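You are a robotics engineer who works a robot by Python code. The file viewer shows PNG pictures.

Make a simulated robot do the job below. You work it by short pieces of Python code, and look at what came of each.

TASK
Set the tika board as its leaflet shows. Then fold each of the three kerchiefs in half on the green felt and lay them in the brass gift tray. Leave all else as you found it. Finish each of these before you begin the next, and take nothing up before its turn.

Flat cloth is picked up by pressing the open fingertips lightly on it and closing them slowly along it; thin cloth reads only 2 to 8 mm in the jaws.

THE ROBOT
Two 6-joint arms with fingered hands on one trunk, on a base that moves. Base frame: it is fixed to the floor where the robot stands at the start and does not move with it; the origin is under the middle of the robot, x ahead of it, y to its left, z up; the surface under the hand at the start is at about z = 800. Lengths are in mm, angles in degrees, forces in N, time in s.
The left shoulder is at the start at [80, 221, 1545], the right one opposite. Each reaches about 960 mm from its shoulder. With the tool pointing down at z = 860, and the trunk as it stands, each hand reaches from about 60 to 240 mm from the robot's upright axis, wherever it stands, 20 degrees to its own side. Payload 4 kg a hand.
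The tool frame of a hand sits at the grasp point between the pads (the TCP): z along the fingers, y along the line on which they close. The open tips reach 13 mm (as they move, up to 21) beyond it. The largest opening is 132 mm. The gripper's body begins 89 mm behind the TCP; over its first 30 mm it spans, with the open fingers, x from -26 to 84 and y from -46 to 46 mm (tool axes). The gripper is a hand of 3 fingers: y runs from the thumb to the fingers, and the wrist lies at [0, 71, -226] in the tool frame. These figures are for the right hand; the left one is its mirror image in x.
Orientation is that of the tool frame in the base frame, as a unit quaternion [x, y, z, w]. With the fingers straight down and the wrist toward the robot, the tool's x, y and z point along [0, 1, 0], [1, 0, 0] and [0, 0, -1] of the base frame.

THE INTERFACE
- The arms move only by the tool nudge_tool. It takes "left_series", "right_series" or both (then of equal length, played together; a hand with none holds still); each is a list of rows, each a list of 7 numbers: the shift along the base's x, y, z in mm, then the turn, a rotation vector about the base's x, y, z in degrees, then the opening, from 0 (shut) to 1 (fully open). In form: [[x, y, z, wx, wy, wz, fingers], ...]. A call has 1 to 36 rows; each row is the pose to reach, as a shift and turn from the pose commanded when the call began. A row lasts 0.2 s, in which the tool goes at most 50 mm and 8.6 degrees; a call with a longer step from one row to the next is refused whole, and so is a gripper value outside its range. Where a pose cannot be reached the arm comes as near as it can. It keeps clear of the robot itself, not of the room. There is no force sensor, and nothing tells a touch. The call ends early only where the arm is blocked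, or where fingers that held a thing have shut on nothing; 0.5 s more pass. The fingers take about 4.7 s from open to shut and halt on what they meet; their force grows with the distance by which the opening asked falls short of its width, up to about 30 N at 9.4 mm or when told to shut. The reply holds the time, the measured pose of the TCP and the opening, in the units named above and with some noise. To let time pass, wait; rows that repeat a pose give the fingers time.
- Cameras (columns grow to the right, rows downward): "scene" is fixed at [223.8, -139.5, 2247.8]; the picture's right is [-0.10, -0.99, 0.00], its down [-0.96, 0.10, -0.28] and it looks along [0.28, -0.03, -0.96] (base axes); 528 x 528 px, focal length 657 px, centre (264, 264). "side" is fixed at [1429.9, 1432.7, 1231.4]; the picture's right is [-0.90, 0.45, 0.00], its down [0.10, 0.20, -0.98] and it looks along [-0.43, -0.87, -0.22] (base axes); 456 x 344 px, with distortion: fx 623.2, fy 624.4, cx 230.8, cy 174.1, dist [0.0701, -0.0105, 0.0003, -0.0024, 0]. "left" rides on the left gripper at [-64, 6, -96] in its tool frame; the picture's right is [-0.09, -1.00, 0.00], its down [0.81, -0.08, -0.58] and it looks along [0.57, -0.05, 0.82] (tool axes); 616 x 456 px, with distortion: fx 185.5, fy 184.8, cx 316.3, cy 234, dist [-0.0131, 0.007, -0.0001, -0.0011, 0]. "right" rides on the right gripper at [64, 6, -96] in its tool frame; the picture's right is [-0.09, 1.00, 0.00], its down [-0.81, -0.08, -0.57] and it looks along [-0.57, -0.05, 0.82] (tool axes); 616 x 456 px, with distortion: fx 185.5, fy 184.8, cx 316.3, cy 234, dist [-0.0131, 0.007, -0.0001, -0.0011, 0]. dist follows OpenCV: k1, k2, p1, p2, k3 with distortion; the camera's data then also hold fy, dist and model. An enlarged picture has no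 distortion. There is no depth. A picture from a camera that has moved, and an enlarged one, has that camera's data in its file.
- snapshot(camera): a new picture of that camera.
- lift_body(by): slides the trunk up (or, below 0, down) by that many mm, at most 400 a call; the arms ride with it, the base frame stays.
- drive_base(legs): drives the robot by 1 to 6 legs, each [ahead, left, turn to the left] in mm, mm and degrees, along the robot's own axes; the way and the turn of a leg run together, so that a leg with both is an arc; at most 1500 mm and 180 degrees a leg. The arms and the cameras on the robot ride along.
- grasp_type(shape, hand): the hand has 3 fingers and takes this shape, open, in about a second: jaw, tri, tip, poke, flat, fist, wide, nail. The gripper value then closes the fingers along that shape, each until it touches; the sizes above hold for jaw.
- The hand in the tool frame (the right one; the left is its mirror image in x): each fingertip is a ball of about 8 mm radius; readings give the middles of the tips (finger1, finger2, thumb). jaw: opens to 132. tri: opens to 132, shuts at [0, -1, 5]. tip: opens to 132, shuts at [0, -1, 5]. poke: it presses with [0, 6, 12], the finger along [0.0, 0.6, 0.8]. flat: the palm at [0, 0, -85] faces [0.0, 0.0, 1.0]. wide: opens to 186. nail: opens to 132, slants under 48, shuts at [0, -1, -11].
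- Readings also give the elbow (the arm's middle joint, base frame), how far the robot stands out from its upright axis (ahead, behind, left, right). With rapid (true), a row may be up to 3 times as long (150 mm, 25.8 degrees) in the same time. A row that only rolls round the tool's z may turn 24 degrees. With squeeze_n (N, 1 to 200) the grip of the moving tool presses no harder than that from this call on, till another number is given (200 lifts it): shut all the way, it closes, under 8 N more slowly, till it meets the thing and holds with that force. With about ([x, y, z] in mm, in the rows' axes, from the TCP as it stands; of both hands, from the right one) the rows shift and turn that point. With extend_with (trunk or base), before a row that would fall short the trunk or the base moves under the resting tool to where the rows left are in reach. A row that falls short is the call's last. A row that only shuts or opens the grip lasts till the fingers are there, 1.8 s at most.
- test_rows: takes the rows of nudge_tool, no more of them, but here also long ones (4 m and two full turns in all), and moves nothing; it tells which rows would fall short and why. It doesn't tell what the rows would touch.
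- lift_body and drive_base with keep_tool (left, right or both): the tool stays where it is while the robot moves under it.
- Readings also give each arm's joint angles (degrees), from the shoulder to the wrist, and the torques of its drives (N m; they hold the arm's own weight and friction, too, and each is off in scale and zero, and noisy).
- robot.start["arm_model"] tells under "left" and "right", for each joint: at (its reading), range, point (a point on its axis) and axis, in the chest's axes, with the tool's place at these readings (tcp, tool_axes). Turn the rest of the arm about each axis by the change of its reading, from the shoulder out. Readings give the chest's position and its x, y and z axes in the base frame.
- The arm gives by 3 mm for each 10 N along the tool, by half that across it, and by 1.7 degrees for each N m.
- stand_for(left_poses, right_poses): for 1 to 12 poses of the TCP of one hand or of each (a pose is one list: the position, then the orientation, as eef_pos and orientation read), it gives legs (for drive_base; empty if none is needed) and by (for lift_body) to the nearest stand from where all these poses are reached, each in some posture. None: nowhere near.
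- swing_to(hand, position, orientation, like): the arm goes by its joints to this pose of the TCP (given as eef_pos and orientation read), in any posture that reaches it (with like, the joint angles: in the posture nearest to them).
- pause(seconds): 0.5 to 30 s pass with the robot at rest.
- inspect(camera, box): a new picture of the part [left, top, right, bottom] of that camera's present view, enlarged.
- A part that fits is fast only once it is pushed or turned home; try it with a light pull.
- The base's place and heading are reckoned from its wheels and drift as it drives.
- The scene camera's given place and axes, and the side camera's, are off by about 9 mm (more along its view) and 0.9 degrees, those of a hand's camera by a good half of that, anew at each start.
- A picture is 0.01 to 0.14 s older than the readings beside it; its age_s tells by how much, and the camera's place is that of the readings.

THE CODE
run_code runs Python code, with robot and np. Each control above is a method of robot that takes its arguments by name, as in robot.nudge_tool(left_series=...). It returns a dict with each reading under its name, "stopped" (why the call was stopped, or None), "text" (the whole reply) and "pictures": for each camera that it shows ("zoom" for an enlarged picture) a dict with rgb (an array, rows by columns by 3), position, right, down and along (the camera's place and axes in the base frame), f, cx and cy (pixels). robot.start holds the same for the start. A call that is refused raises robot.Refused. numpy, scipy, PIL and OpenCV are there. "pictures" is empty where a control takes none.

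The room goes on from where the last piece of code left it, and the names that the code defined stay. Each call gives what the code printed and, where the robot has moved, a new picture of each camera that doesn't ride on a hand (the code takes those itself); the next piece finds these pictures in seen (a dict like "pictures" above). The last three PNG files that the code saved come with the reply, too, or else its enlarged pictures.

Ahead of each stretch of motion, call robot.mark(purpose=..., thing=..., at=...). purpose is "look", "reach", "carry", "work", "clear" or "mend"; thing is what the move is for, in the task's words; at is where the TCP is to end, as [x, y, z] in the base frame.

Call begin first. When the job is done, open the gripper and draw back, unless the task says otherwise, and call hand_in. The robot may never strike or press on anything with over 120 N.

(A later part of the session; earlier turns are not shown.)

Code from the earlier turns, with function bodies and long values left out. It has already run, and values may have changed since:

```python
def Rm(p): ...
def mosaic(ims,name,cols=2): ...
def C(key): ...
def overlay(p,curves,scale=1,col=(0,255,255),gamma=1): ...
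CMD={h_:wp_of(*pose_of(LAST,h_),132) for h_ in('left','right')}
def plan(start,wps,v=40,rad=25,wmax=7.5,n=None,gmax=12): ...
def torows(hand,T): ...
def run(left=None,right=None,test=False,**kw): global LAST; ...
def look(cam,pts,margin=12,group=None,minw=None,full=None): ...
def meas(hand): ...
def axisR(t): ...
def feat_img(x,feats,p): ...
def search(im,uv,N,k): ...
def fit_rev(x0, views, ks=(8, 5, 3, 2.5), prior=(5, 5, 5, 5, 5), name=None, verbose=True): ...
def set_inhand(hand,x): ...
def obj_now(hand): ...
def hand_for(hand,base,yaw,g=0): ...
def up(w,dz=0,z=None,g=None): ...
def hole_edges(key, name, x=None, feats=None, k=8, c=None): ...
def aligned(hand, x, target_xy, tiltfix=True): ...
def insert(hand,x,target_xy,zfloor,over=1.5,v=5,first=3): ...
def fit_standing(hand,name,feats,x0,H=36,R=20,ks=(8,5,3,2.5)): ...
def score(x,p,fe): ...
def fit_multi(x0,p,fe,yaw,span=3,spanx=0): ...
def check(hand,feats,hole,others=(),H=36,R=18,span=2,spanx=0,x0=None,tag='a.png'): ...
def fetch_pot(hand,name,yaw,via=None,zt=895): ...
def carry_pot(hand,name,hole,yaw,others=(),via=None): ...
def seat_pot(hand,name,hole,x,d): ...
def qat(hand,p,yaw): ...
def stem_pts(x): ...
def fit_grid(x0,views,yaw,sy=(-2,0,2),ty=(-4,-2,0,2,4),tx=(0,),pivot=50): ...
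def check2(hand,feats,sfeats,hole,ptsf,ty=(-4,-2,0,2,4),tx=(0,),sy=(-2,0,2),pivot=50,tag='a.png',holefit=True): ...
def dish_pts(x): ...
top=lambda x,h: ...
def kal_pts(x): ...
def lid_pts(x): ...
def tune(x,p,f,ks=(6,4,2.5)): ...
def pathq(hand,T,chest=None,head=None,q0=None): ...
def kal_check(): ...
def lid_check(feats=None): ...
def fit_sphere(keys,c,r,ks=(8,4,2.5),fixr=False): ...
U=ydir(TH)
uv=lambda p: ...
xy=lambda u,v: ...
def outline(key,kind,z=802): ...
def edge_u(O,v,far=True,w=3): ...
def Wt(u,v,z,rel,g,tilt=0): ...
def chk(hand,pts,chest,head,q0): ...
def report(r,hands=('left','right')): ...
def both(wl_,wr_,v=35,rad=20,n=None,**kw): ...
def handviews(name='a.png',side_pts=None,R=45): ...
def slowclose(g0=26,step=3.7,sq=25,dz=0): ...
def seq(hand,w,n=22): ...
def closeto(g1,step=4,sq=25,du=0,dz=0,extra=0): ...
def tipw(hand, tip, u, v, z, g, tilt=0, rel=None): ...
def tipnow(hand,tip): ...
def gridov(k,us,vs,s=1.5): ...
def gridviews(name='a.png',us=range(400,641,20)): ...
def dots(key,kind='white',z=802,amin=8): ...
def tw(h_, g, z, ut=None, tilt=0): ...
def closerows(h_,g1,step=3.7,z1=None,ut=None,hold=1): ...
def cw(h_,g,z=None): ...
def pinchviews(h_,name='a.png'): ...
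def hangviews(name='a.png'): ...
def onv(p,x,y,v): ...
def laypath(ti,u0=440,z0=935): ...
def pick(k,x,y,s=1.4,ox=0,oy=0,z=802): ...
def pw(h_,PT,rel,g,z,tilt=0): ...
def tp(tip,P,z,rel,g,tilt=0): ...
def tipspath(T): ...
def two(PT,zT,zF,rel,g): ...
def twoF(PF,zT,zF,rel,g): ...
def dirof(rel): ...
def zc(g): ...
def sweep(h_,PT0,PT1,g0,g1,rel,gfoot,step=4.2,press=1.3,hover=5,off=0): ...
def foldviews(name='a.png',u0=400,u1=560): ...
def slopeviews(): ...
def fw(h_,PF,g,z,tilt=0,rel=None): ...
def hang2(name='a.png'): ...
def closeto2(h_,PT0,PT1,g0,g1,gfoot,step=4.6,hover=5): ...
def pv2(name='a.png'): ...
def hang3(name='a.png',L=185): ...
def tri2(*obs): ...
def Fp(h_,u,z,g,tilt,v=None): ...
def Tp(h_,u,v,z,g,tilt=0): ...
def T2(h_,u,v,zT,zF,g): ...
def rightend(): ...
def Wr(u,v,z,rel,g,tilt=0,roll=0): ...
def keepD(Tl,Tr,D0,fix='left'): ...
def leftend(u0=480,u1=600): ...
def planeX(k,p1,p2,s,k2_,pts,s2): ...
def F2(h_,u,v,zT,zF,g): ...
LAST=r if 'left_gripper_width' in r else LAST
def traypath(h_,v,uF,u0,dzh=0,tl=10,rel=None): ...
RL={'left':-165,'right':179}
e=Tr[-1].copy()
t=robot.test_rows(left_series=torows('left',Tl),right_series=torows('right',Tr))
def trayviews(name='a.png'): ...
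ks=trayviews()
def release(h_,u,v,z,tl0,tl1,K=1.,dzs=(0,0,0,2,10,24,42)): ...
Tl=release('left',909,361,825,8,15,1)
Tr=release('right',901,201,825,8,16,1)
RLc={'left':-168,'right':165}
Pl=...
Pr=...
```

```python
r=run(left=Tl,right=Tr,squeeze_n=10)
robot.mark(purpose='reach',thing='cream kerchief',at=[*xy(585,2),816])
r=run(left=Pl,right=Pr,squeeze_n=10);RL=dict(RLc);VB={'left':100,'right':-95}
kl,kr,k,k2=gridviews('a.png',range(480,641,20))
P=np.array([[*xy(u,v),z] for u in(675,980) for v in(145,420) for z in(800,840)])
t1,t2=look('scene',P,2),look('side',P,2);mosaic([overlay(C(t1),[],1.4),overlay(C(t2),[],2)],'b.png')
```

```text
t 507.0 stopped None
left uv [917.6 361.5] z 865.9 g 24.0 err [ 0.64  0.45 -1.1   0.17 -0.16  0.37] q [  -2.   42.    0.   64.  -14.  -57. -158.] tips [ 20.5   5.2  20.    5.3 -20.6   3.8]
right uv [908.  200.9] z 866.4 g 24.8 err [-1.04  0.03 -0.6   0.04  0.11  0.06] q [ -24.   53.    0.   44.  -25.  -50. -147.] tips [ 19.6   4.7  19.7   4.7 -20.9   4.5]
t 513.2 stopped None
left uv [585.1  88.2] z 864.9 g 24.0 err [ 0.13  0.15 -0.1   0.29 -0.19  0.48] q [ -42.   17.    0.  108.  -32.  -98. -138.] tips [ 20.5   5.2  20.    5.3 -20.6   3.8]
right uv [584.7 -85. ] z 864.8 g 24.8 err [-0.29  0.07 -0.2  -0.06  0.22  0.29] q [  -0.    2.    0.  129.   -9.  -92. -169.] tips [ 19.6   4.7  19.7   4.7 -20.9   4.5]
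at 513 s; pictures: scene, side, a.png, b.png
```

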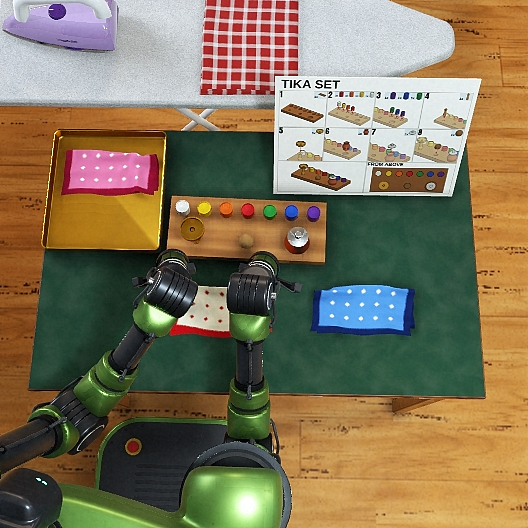

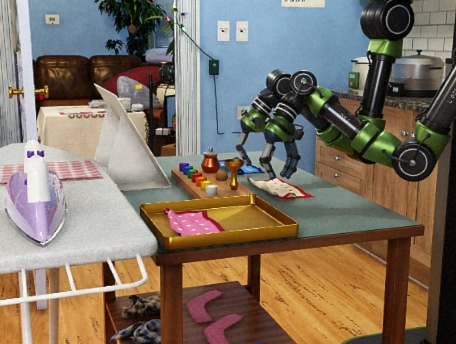

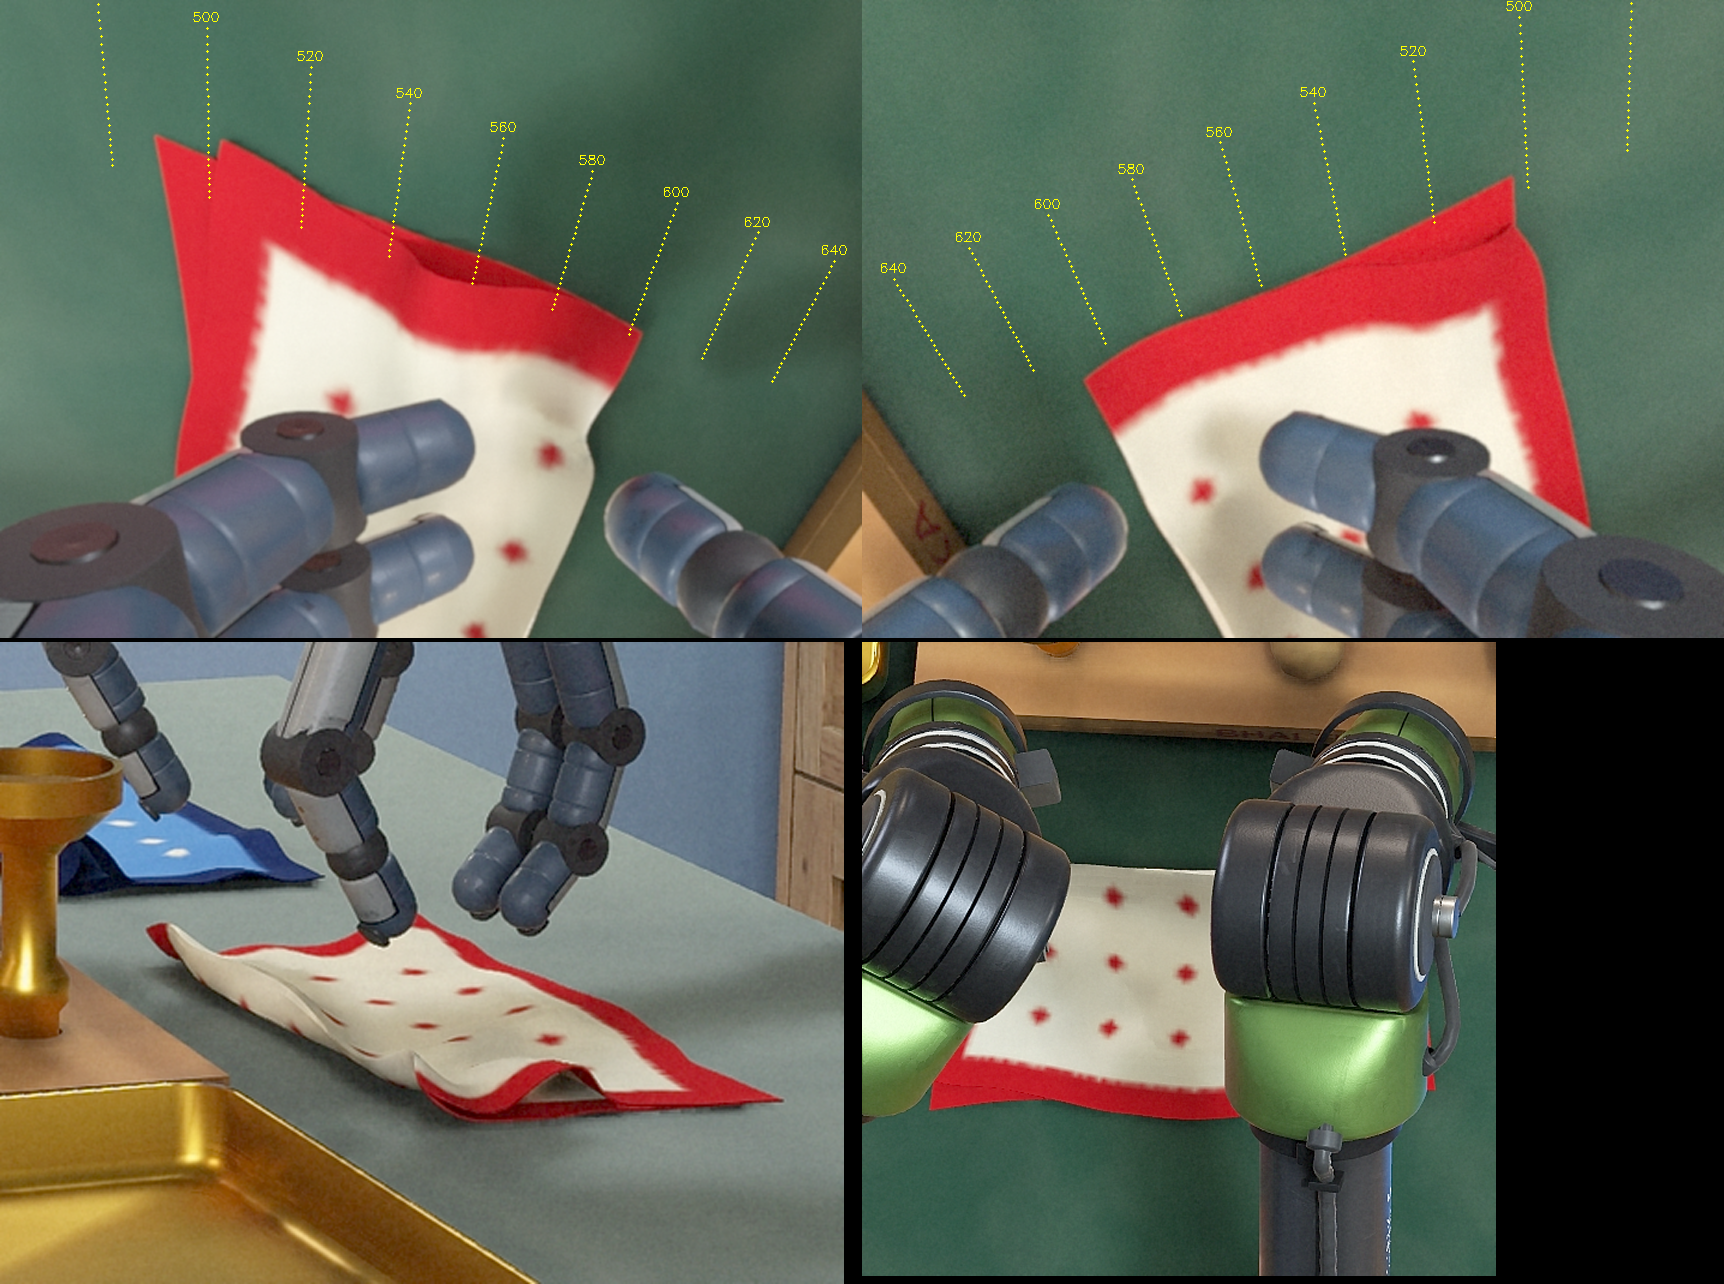

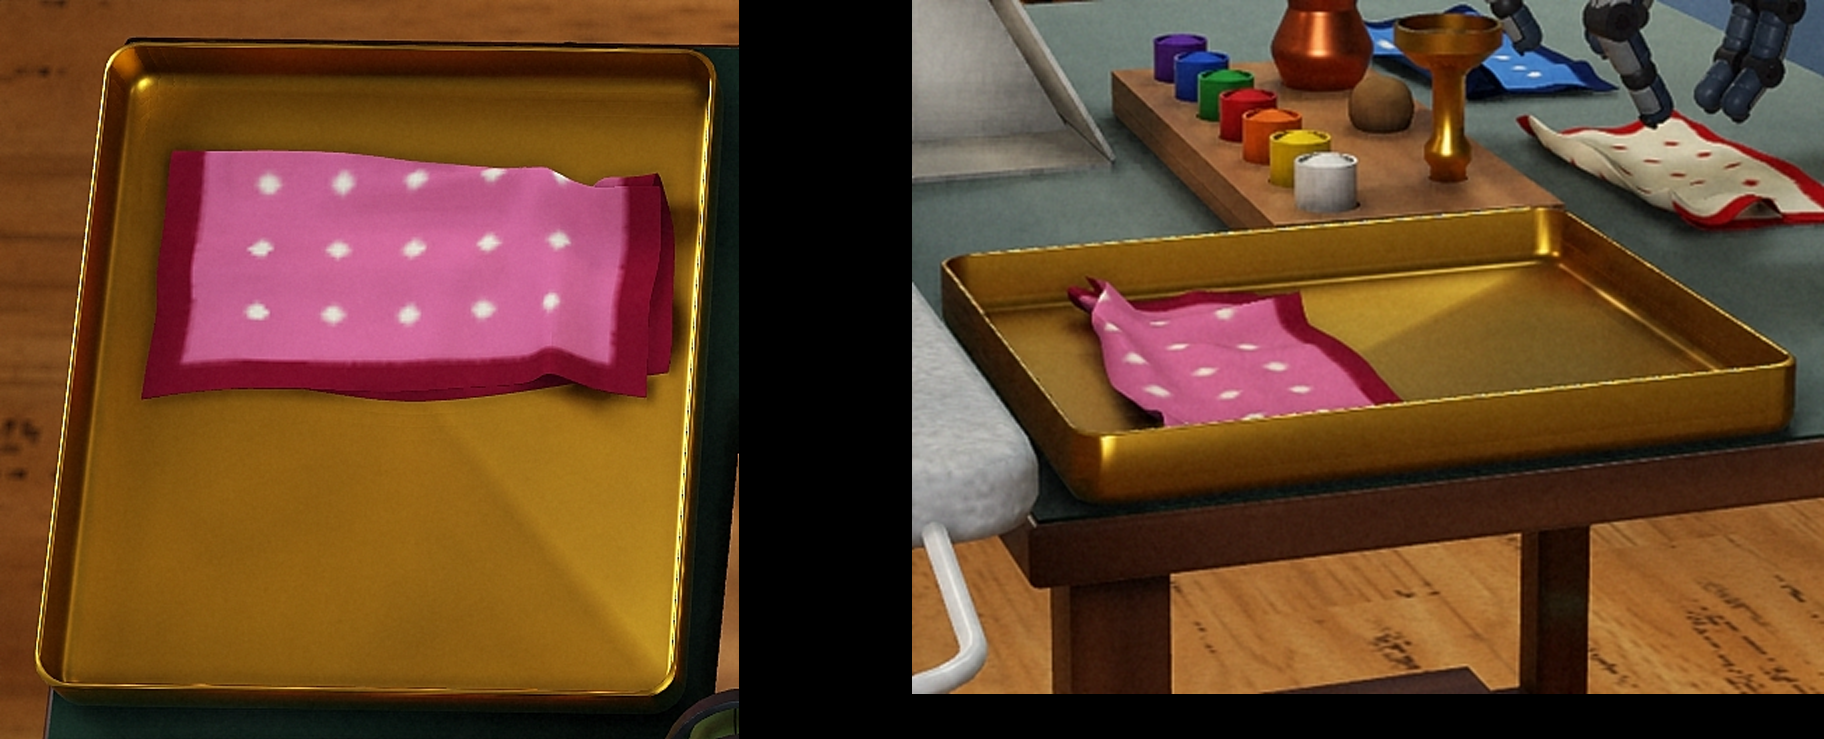

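```python
fl=[pick(kl,x,y,z=816) for x,y in((642,332),(590,440),(592,490))];fr=[pick(kr,x,y,ox=862,z=816) for x,y in((1085,381),(1120,445),(1160,525))];print(fl,fr)
uL=np.interp(88,[p[1] for p in fl[::-1]],[p[0] for p in fl[::-1]]);uR=np.interp(-82,[p[1] for p in fr],[p[0] for p in fr]);print(uL,uR)
Tl,Tr=both([F2('left',uL-24,84,835,835,24),F2('left',uL-24,84,810.6,811.3,24)],[F2('right',uR-24,-77,835,835,24),F2('right',uR-24,-77,811,811.7,24)],v=10,rad=8)
f=np.arange(1,4)/3
Tl=np.vstack([Tl,[F2('left',uL-24+2*x,84,810.4,811.1,24-11*x) for x in f]]);Tr=np.vstack([Tr,[F2('right',uR-24+2*x,-77,810.8,811.5,24-11*x) for x in f]])
print(pathq('left',Tl),pathq('right',Tr))
r=run(left=Tl,right=Tr,squeeze_n=25);pv2()
```

```text
[array([600.2, 114.5]), array([597.5,  85.9]), array([602.7,  72.5])] [array([ 604.7, -102. ]), array([603.7, -84.2]), array([603.2, -58.8])]
597.6982517482518 603.6566929133859
{'err': np.float64(0.0), 'margin': array([ 65.,  82.,  40., 133.,  18.,  34.])} {'err': np.float64(0.0), 'margin': array([106.,  68.,  19., 154.,  24.,   3.])}
t 516.2 stopped None
left uv [590.4  87.2] z 815.3 g 10.2 err [ 0.25  0.08 -0.02  0.38 -0.37  0.33] q [ -40.   16.    0.  102.  -28.  -93. -135.] tips [ 8.6  2.9  6.8  2.1 -4.8 -0.3]
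right uv [595.6 -80.7] z 815.5 g 11.7 err [-0.3   0.19 -0.22  0.   -0.1  -0.07] q [  -1.    1.    0.  121.   -9.  -86. -167.] tips [ 7.   3.7  7.8  3.8 -5.7  0.3]
at 516 s; pictures: scene, side, a.png
```

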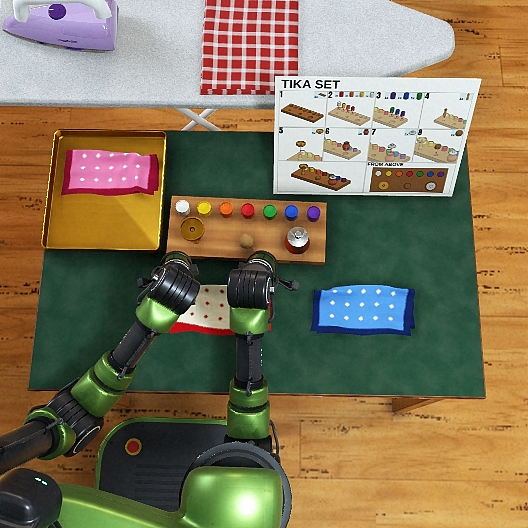

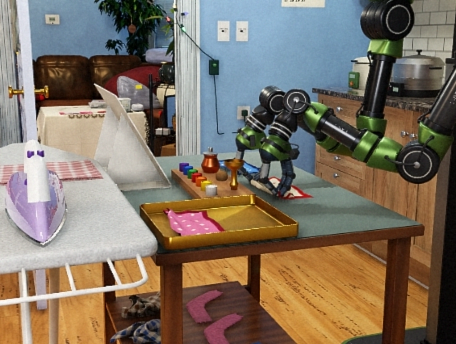

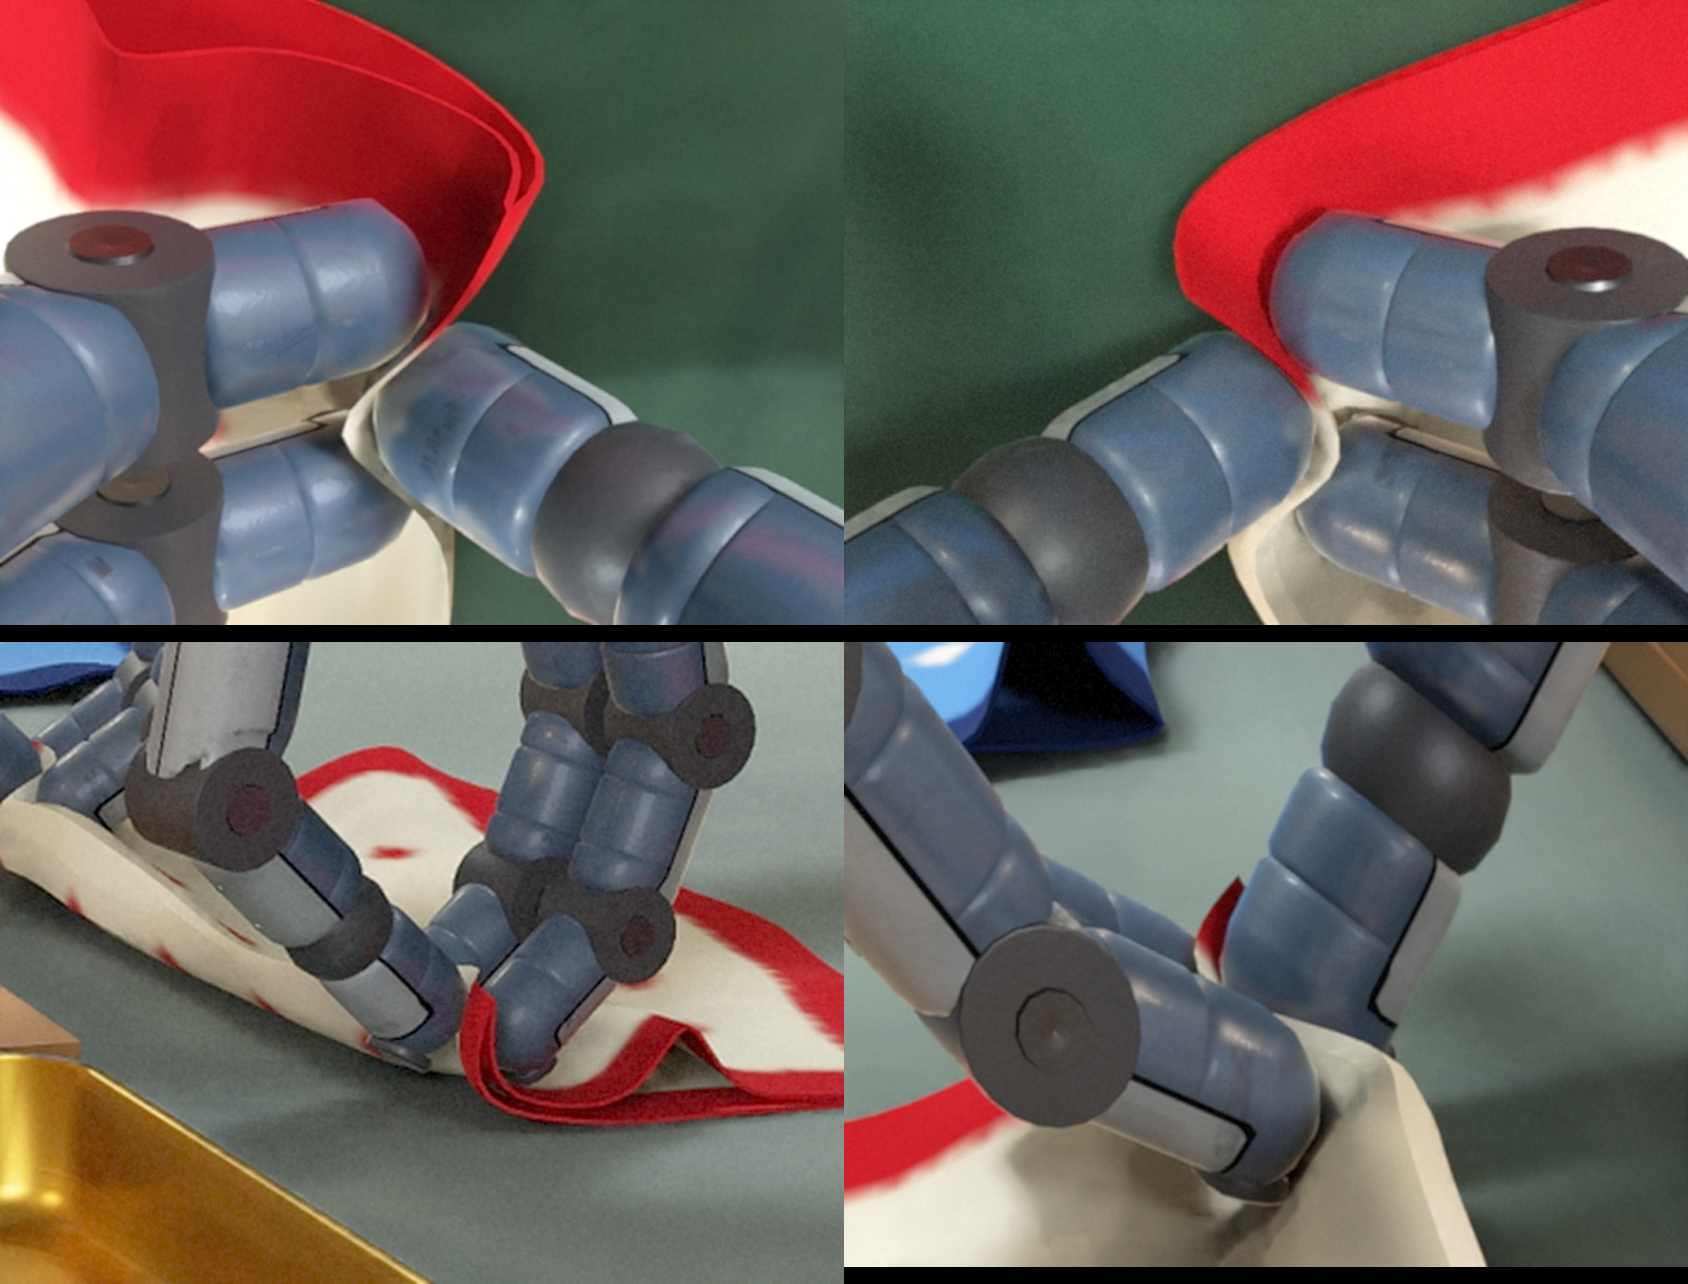

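```python
def shut2(gs=(9,5,2,0,0)):
    T={}
    for h_ in CMD:
        rows=[]
        for i,g in enumerate(gs):
            w=CMD[h_].copy();w[6]=g;w[4:6]*=max(0,1-(i+1)/3);rows.append(w)
        T[h_]=np.array(rows)
    return run(left=T['left'],right=T['right'],squeeze_n=10)
r=shut2()
robot.mark(purpose='carry',thing='cream kerchief',at=[*xy(852,283),826])
Tl,Tr=both([Wt(586,87.5,852,RL['left'],0)],[Wt(590,-81,852,RL['right'],0)],v=10)
r=run(left=Tl,right=Tr,squeeze_n=10);pv2()
```

```text
t 517.8 stopped None
left uv [590.2  87. ] z 815.3 g 4.8 err [ 0.05 -0.12 -0.02  0.29 -0.18  0.32] q [ -41.   15.    0.  103.  -31.  -91. -134.] tips [ 6.8  3.8  5.4  3.6 -5.3  1.4]
right uv [595.8 -80.8] z 815.4 g 6.0 err [-0.1  -0.01 -0.32 -0.06  0.09  0.06] q [  -1.   -0.    0.  122.  -10.  -83. -167.] tips [ 7.7  3.8  8.3  4.8 -7.   2. ]
t 519.7 stopped None
left uv [586.   87.7] z 851.1 g 4.8 err [-0.01  0.17 -0.9   0.29 -0.09  0.24] q [ -42.   16.    0.  107.  -32.  -96. -137.] tips [ 6.8  3.8  5.4  3.6 -5.3  1.4]
right uv [590.1 -81.1] z 851.4 g 6.0 err [ 0.08 -0.12 -0.6  -0.06  0.   -0.  ] q [  -1.    2.    0.  127.  -10.  -89. -168.] tips [ 7.7  3.8  8.3  4.8 -7.   2. ]
at 520 s; pictures: scene, side, a.png
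```

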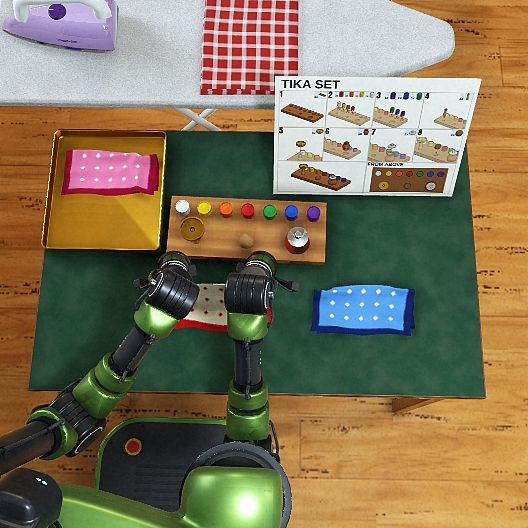

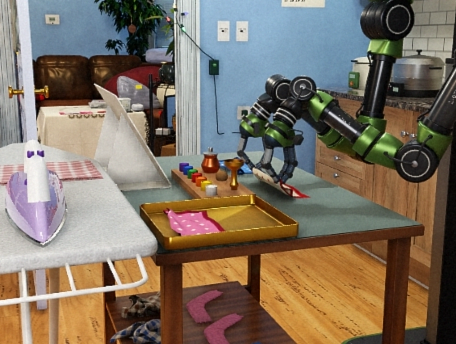

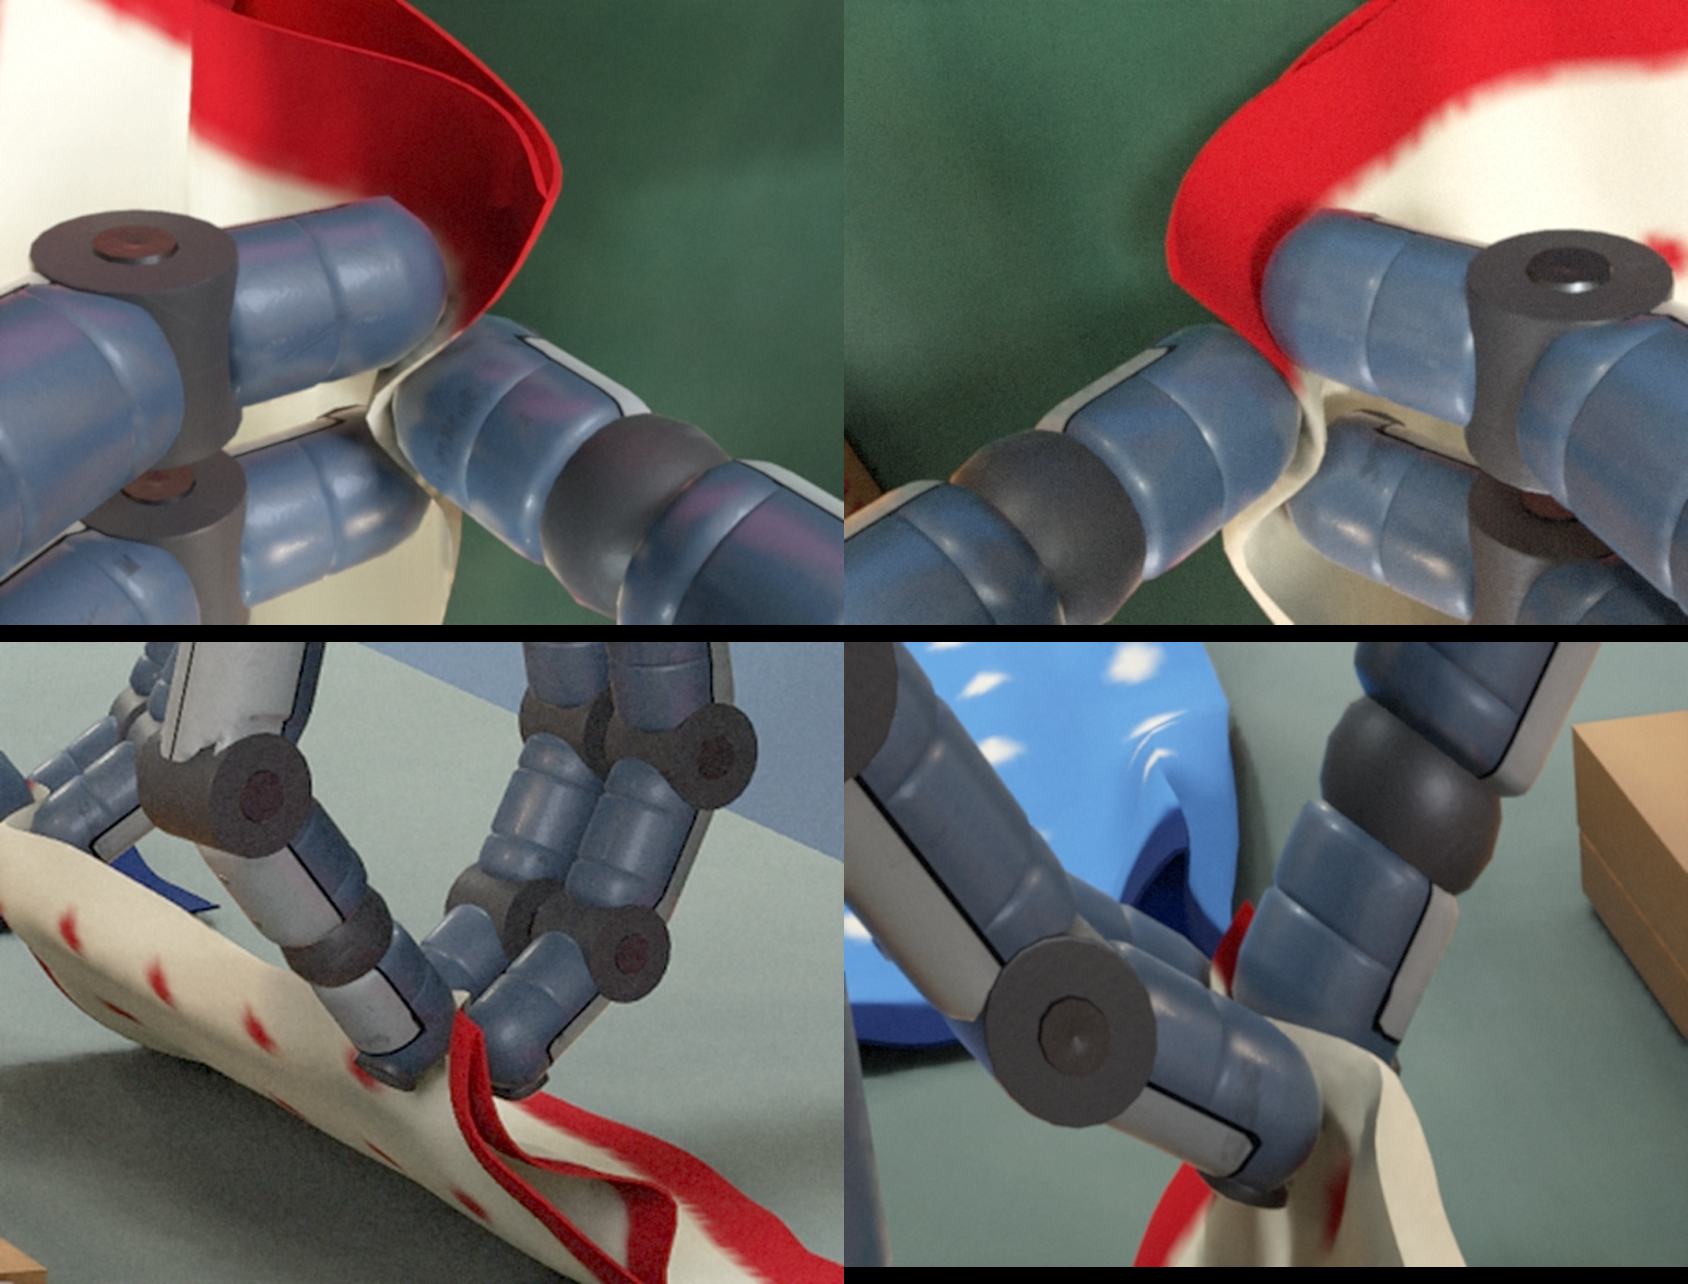

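```python
def pairpath(mid,D,rl,rr,v=26,rad=40,n=None):
    """mid: list of (u,v,z,tilt); both hands keep spacing D"""
    wl=[Wt(u,v_+D/2,z,a,0,t) for (u,v_,z,t),a in zip(mid,rl)];wr=[Wt(u,v_-D/2,z,a,0,t) for (u,v_,z,t),a in zip(mid,rr)]
    Tl,Tr=both(wl,wr,v=v,rad=rad,n=n);return keepD(Tl,Tr,D,'left')
Tl,Tr=pairpath([(585,5,946,5),(612,272,955,4),(695,280.5,956,2),(718,280.5,936,0)],170,[-168,-166,-165,-165],[164,166,168,168],v=28,rad=[35,55,15])
print(len(Tl),pathq('left',Tl),pathq('right',Tr));print(np.array([[*uv(w),w[2]] for w in Tr]).round(0).T)
t=robot.test_rows(left_series=torows('left',Tl),right_series=torows('right',Tr));print(t['text'][:200])
if 'every row is in reach' in t['text']:
    r=run(left=Tl,right=Tr,squeeze_n=10);ks=hang3(L=135)
```

```text
20 {'err': np.float64(0.0), 'margin': array([ 64.,  79.,  15., 129.,  10.,   4.])} {'err': np.float64(0.0), 'margin': array([ 71.,  68.,  11., 132.,  10.,   3.])}
[[590. 589. 588. 587. 587. 589. 591. 594. 597. 599. 602. 605. 608. 616. 633. 659. 685. 705. 715. 718.]
 [-82. -82. -81. -80. -68. -43. -17.  10.  36.  62.  88. 115. 141. 166. 185. 192. 194. 195. 196. 196.]
 [856. 870. 892. 918. 941. 947. 948. 949. 950. 951. 952. 953. 953. 954. 955. 956. 956. 947. 939. 936.]]
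every row is in reach
left fingertips at the last pose, as now bent (base frame): [[747.0, 290.0, 931.0], [752.0, 266.0, 931.0], [762.0, 280.0, 934.0]]
right fingertips at the last pose, as now bent (
t 525.0 stopped None
left uv [718.4 366. ] z 935.5 g 4.8 err [ 0.46  0.47 -0.5   0.3  -0.09  0.07] q [  -3.   26.    0.  110.  -12.  -96. -167.] tips [ 6.8  3.8  5.4  3.6 -5.3  1.4]
right uv [718.3 195.7] z 935.6 g 6.0 err [ 0.29  0.2  -0.4  -0.26 -0.04  0.25] q [ -31.   35.    0.   92.  -26.  -95. -147.] tips [ 7.7  3.8  8.3  4.8 -7.   2. ]
at 525 s; pictures: scene, side, a.png
```

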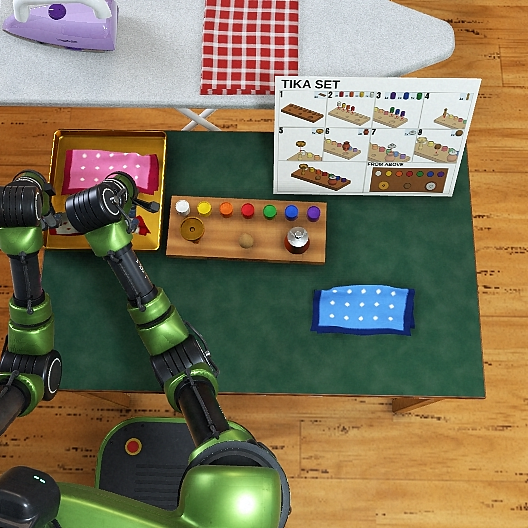

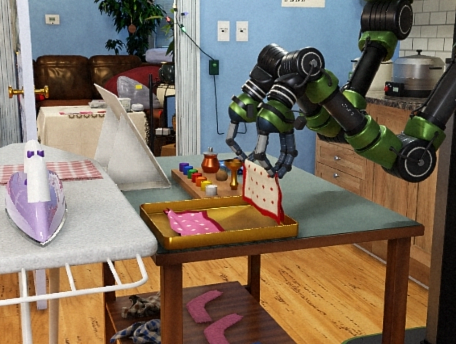

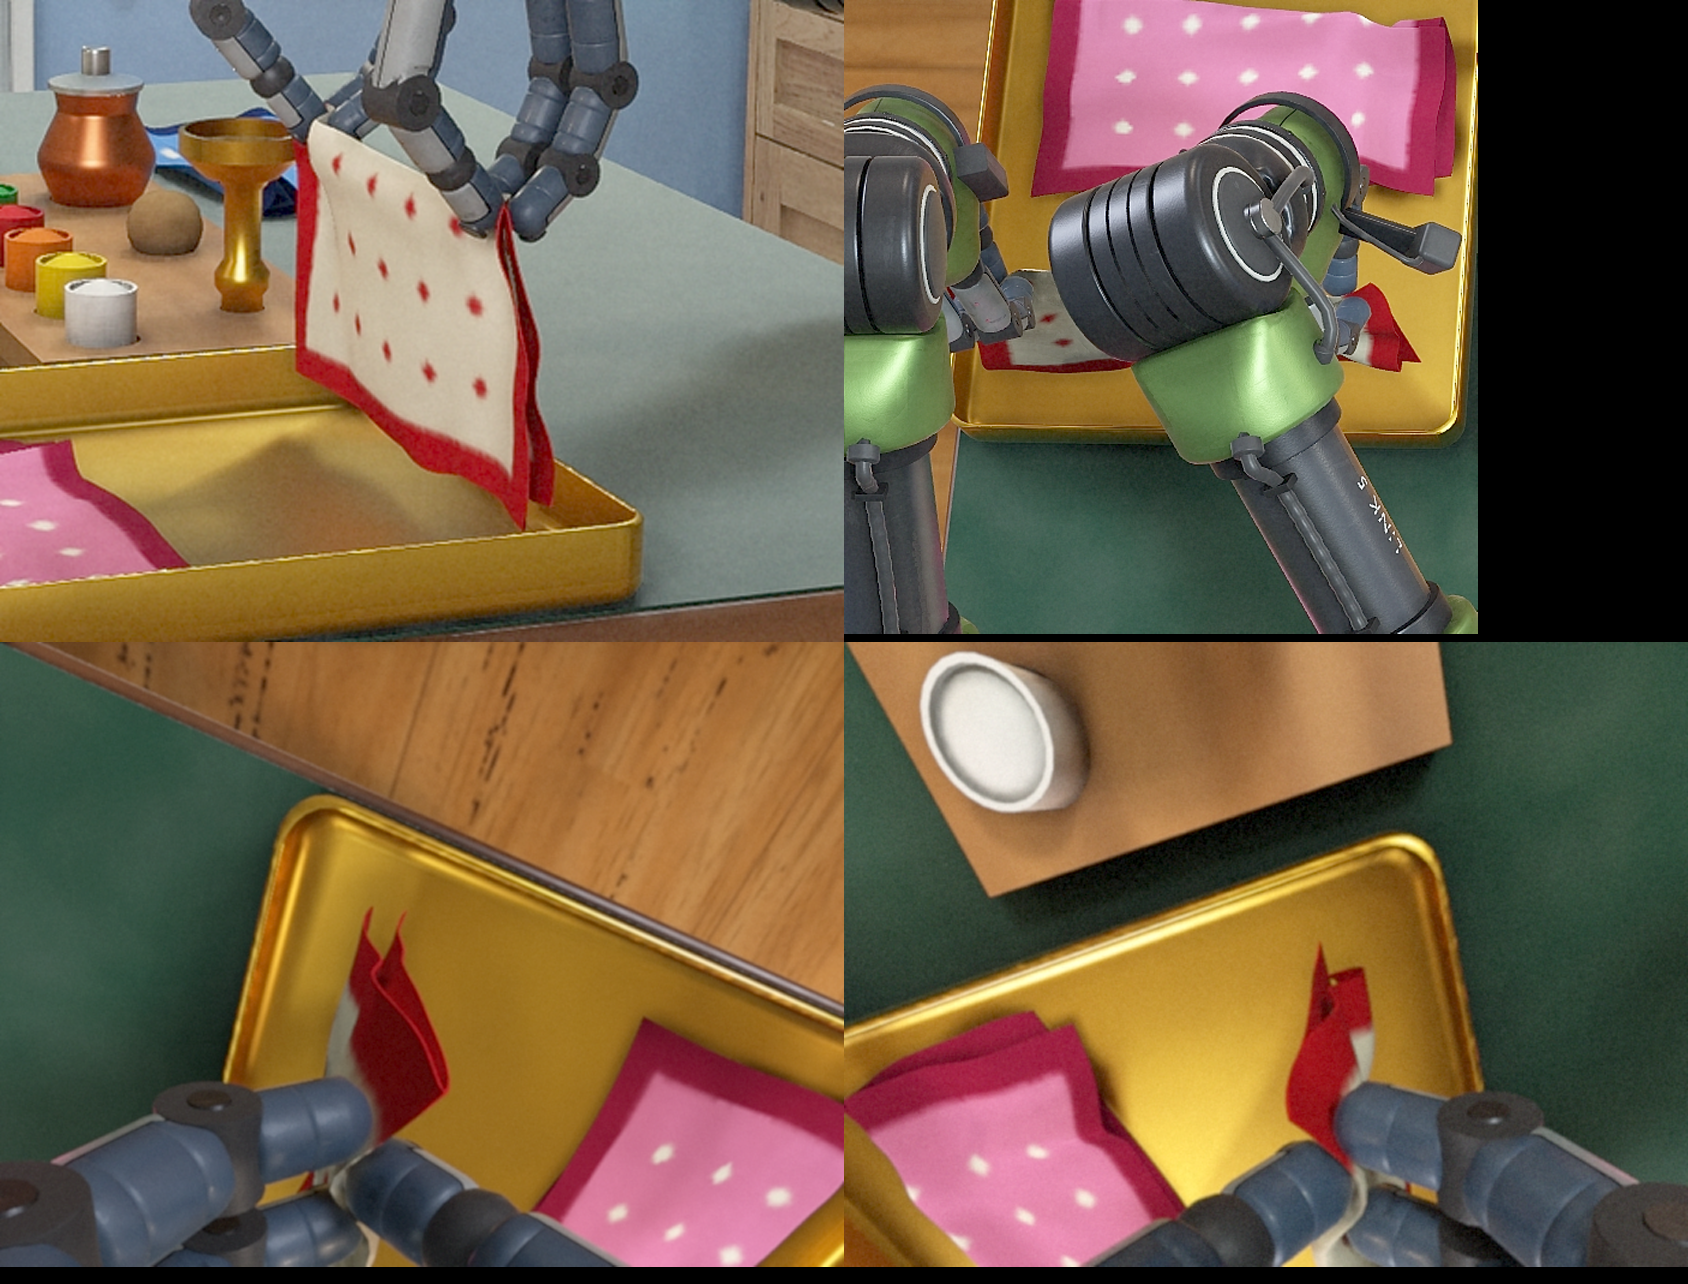

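```python
RL={'left':-165,'right':170}
Tl,Tr=pairpath([(734,280.5,916,0),(781,280.5,898,0),(856,280.5,827,0)],170,[-165]*3,[168,169,170],v=12,rad=25)
print(len(Tl),pathq('left',Tl),pathq('right',Tr))
r=run(left=Tl,right=Tr,squeeze_n=10);ks=trayviews()
```

```text
18 {'err': np.float64(0.0), 'margin': array([104.,  85.,  39., 152.,  20.,   5.])} {'err': np.float64(0.0), 'margin': array([ 76.,  71.,  38., 138.,  21.,  25.])}
t 529.1 stopped None
left uv [855.8 365.6] z 826.5 g 4.8 err [-0.2   0.17 -0.5   0.3  -0.19  0.31] q [  -2.   38.    0.   68.  -12.  -68. -161.] tips [ 6.8  3.8  5.4  3.6 -5.3  1.4]
right uv [856.  195.8] z 826.0 g 6.0 err [ 0.04  0.31 -1.    0.03 -0.14  0.18] q [ -25.   52.    0.   42.  -24.  -62. -140.] tips [ 7.7  3.8  8.3  4.8 -7.   2. ]
at 529 s; pictures: scene, side, a.png
```

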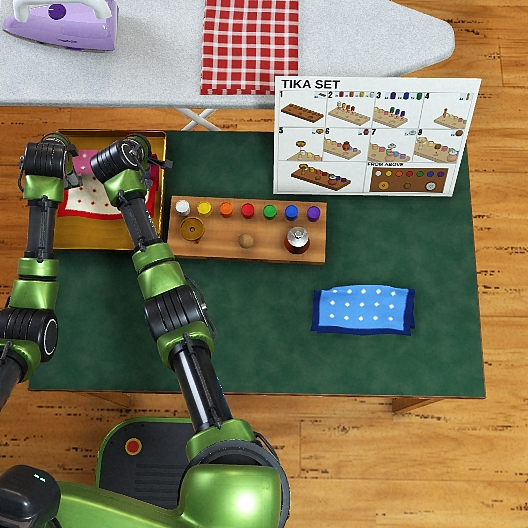

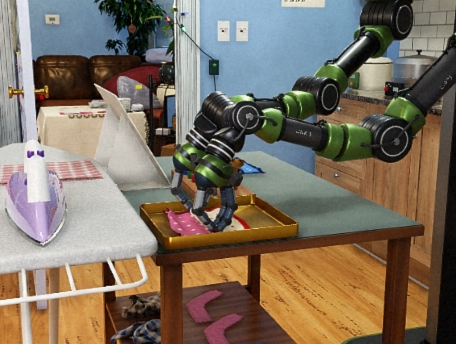

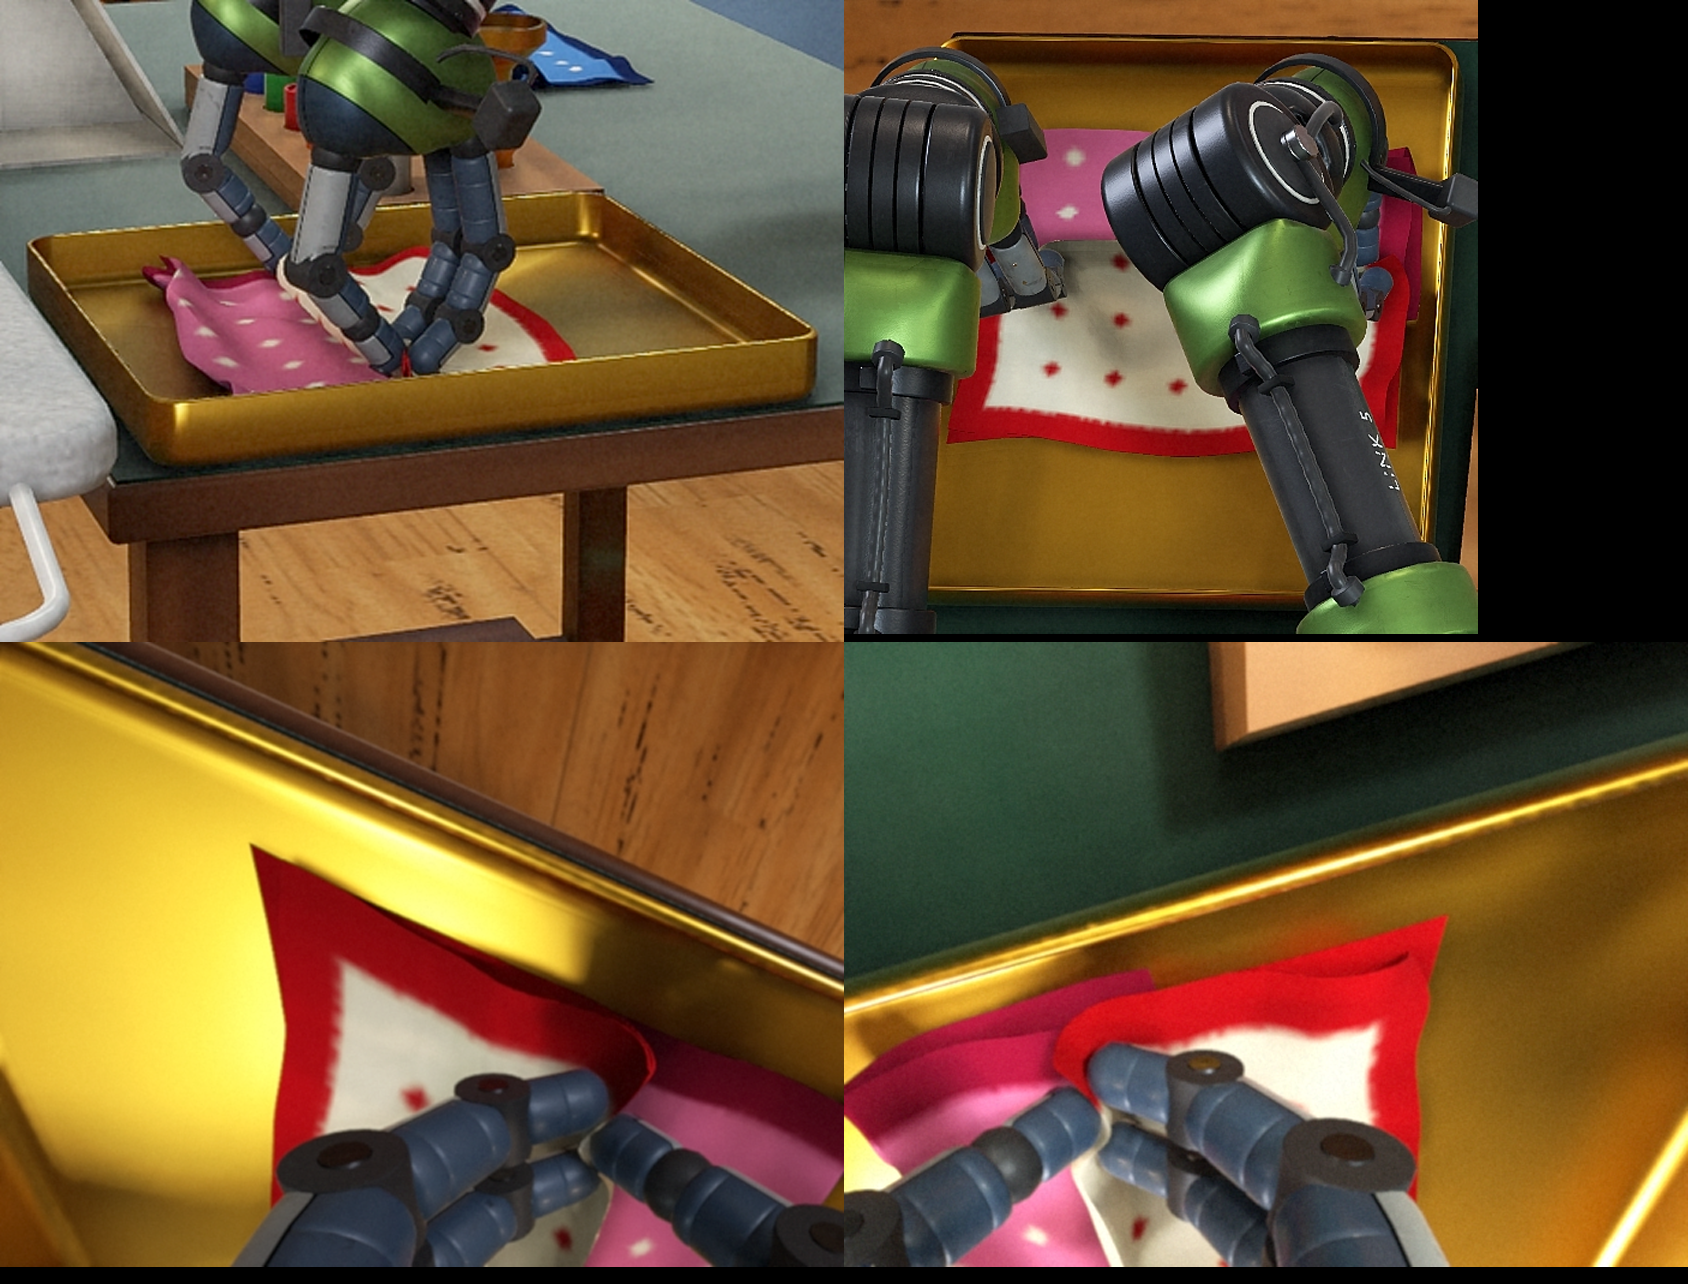

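```python
Tl=release('left',856,365.5,827,0,6);Tr=release('right',856,195.5,827,0,7)
robot.mark(purpose='clear',thing='cream kerchief',at=[*xy(864,280),869])
r=run(left=Tl,right=Tr,squeeze_n=10)
Pl=plan(CMD['left'],[Wt(810,358,935,-165,24,5),Wt(610,300,960,-166,24),Wt(580,130,930,-168,24),Wt(582,90,890,-168,24)],v=38,rad=60,n=21)
Pr=plan(CMD['right'],[Wt(808,192,935,170,24,5),Wt(610,132,960,168,24),Wt(580,-40,930,165,24),Wt(582,-80,890,165,24)],v=38,rad=60,n=21)
print(pathq('left',Pl),pathq('right',Pr))
robot.mark(purpose='reach',thing='blue kerchief',at=[*xy(590,-314),816])
r=run(left=Pl,right=Pr,squeeze_n=10)
t1,t2=look('scene',P,2),look('side',P,2);mosaic([overlay(C(t1),[],1.4),overlay(C(t2),[],2)],'b.png')
print(LAST['robot x, y, heading'],{k_:v_ for k_,v_ in LAST.items() if 'stand' in k_ or 'out' in k_})
```

```text
t 531.0 stopped None
left uv [864.2 365.3] z 867.9 g 23.5 err [ 0.16 -0.2  -1.1   0.3  -0.28  0.16] q [  -2.   39.    0.   72.  -12.  -70. -162.] tips [ 21.2   5.3  20.5   4.7 -21.3   4.6]
right uv [864.4 196.1] z 867.9 g 24.8 err [ 0.49  0.54 -1.1   0.03  0.1   0.2 ] q [ -25.   51.    0.   50.  -25.  -65. -142.] tips [ 19.9   5.3  19.9   4.9 -20.3   3.4]
{'err': np.float64(0.0), 'margin': array([ 65.,  83.,  20., 132.,   7.,   8.])} {'err': np.float64(0.0), 'margin': array([ 77.,  70.,  14., 138.,   7.,   3.])}
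t 536.6 stopped None
left uv [581.7  90.4] z 889.1 g 23.6 err [-0.23  0.42 -0.9   0.54 -0.26  0.39] q [ -42.   19.    0.  111.  -32. -102. -140.] tips [ 21.2   5.3  20.5   4.7 -21.3   4.6]
right uv [581.8 -79.9] z 889.8 g 24.8 err [-0.19  0.16 -0.2  -0.06  0.06  0.32] q [  -2.    4.    0.  131.  -10.  -97. -169.] tips [ 19.9   5.3  19.9   4.9 -20.3   3.4]
[116.4, 144.2, -7.1] {"left joints allow a turn about the tool's z of": [30.0, -30.0], "right joints allow a turn about the tool's z of": [50.0, 0.0], 'stands out': [550.0, 290.0, 320.0, 320.0]}
at 537 s; pictures: scene, side, b.png
```

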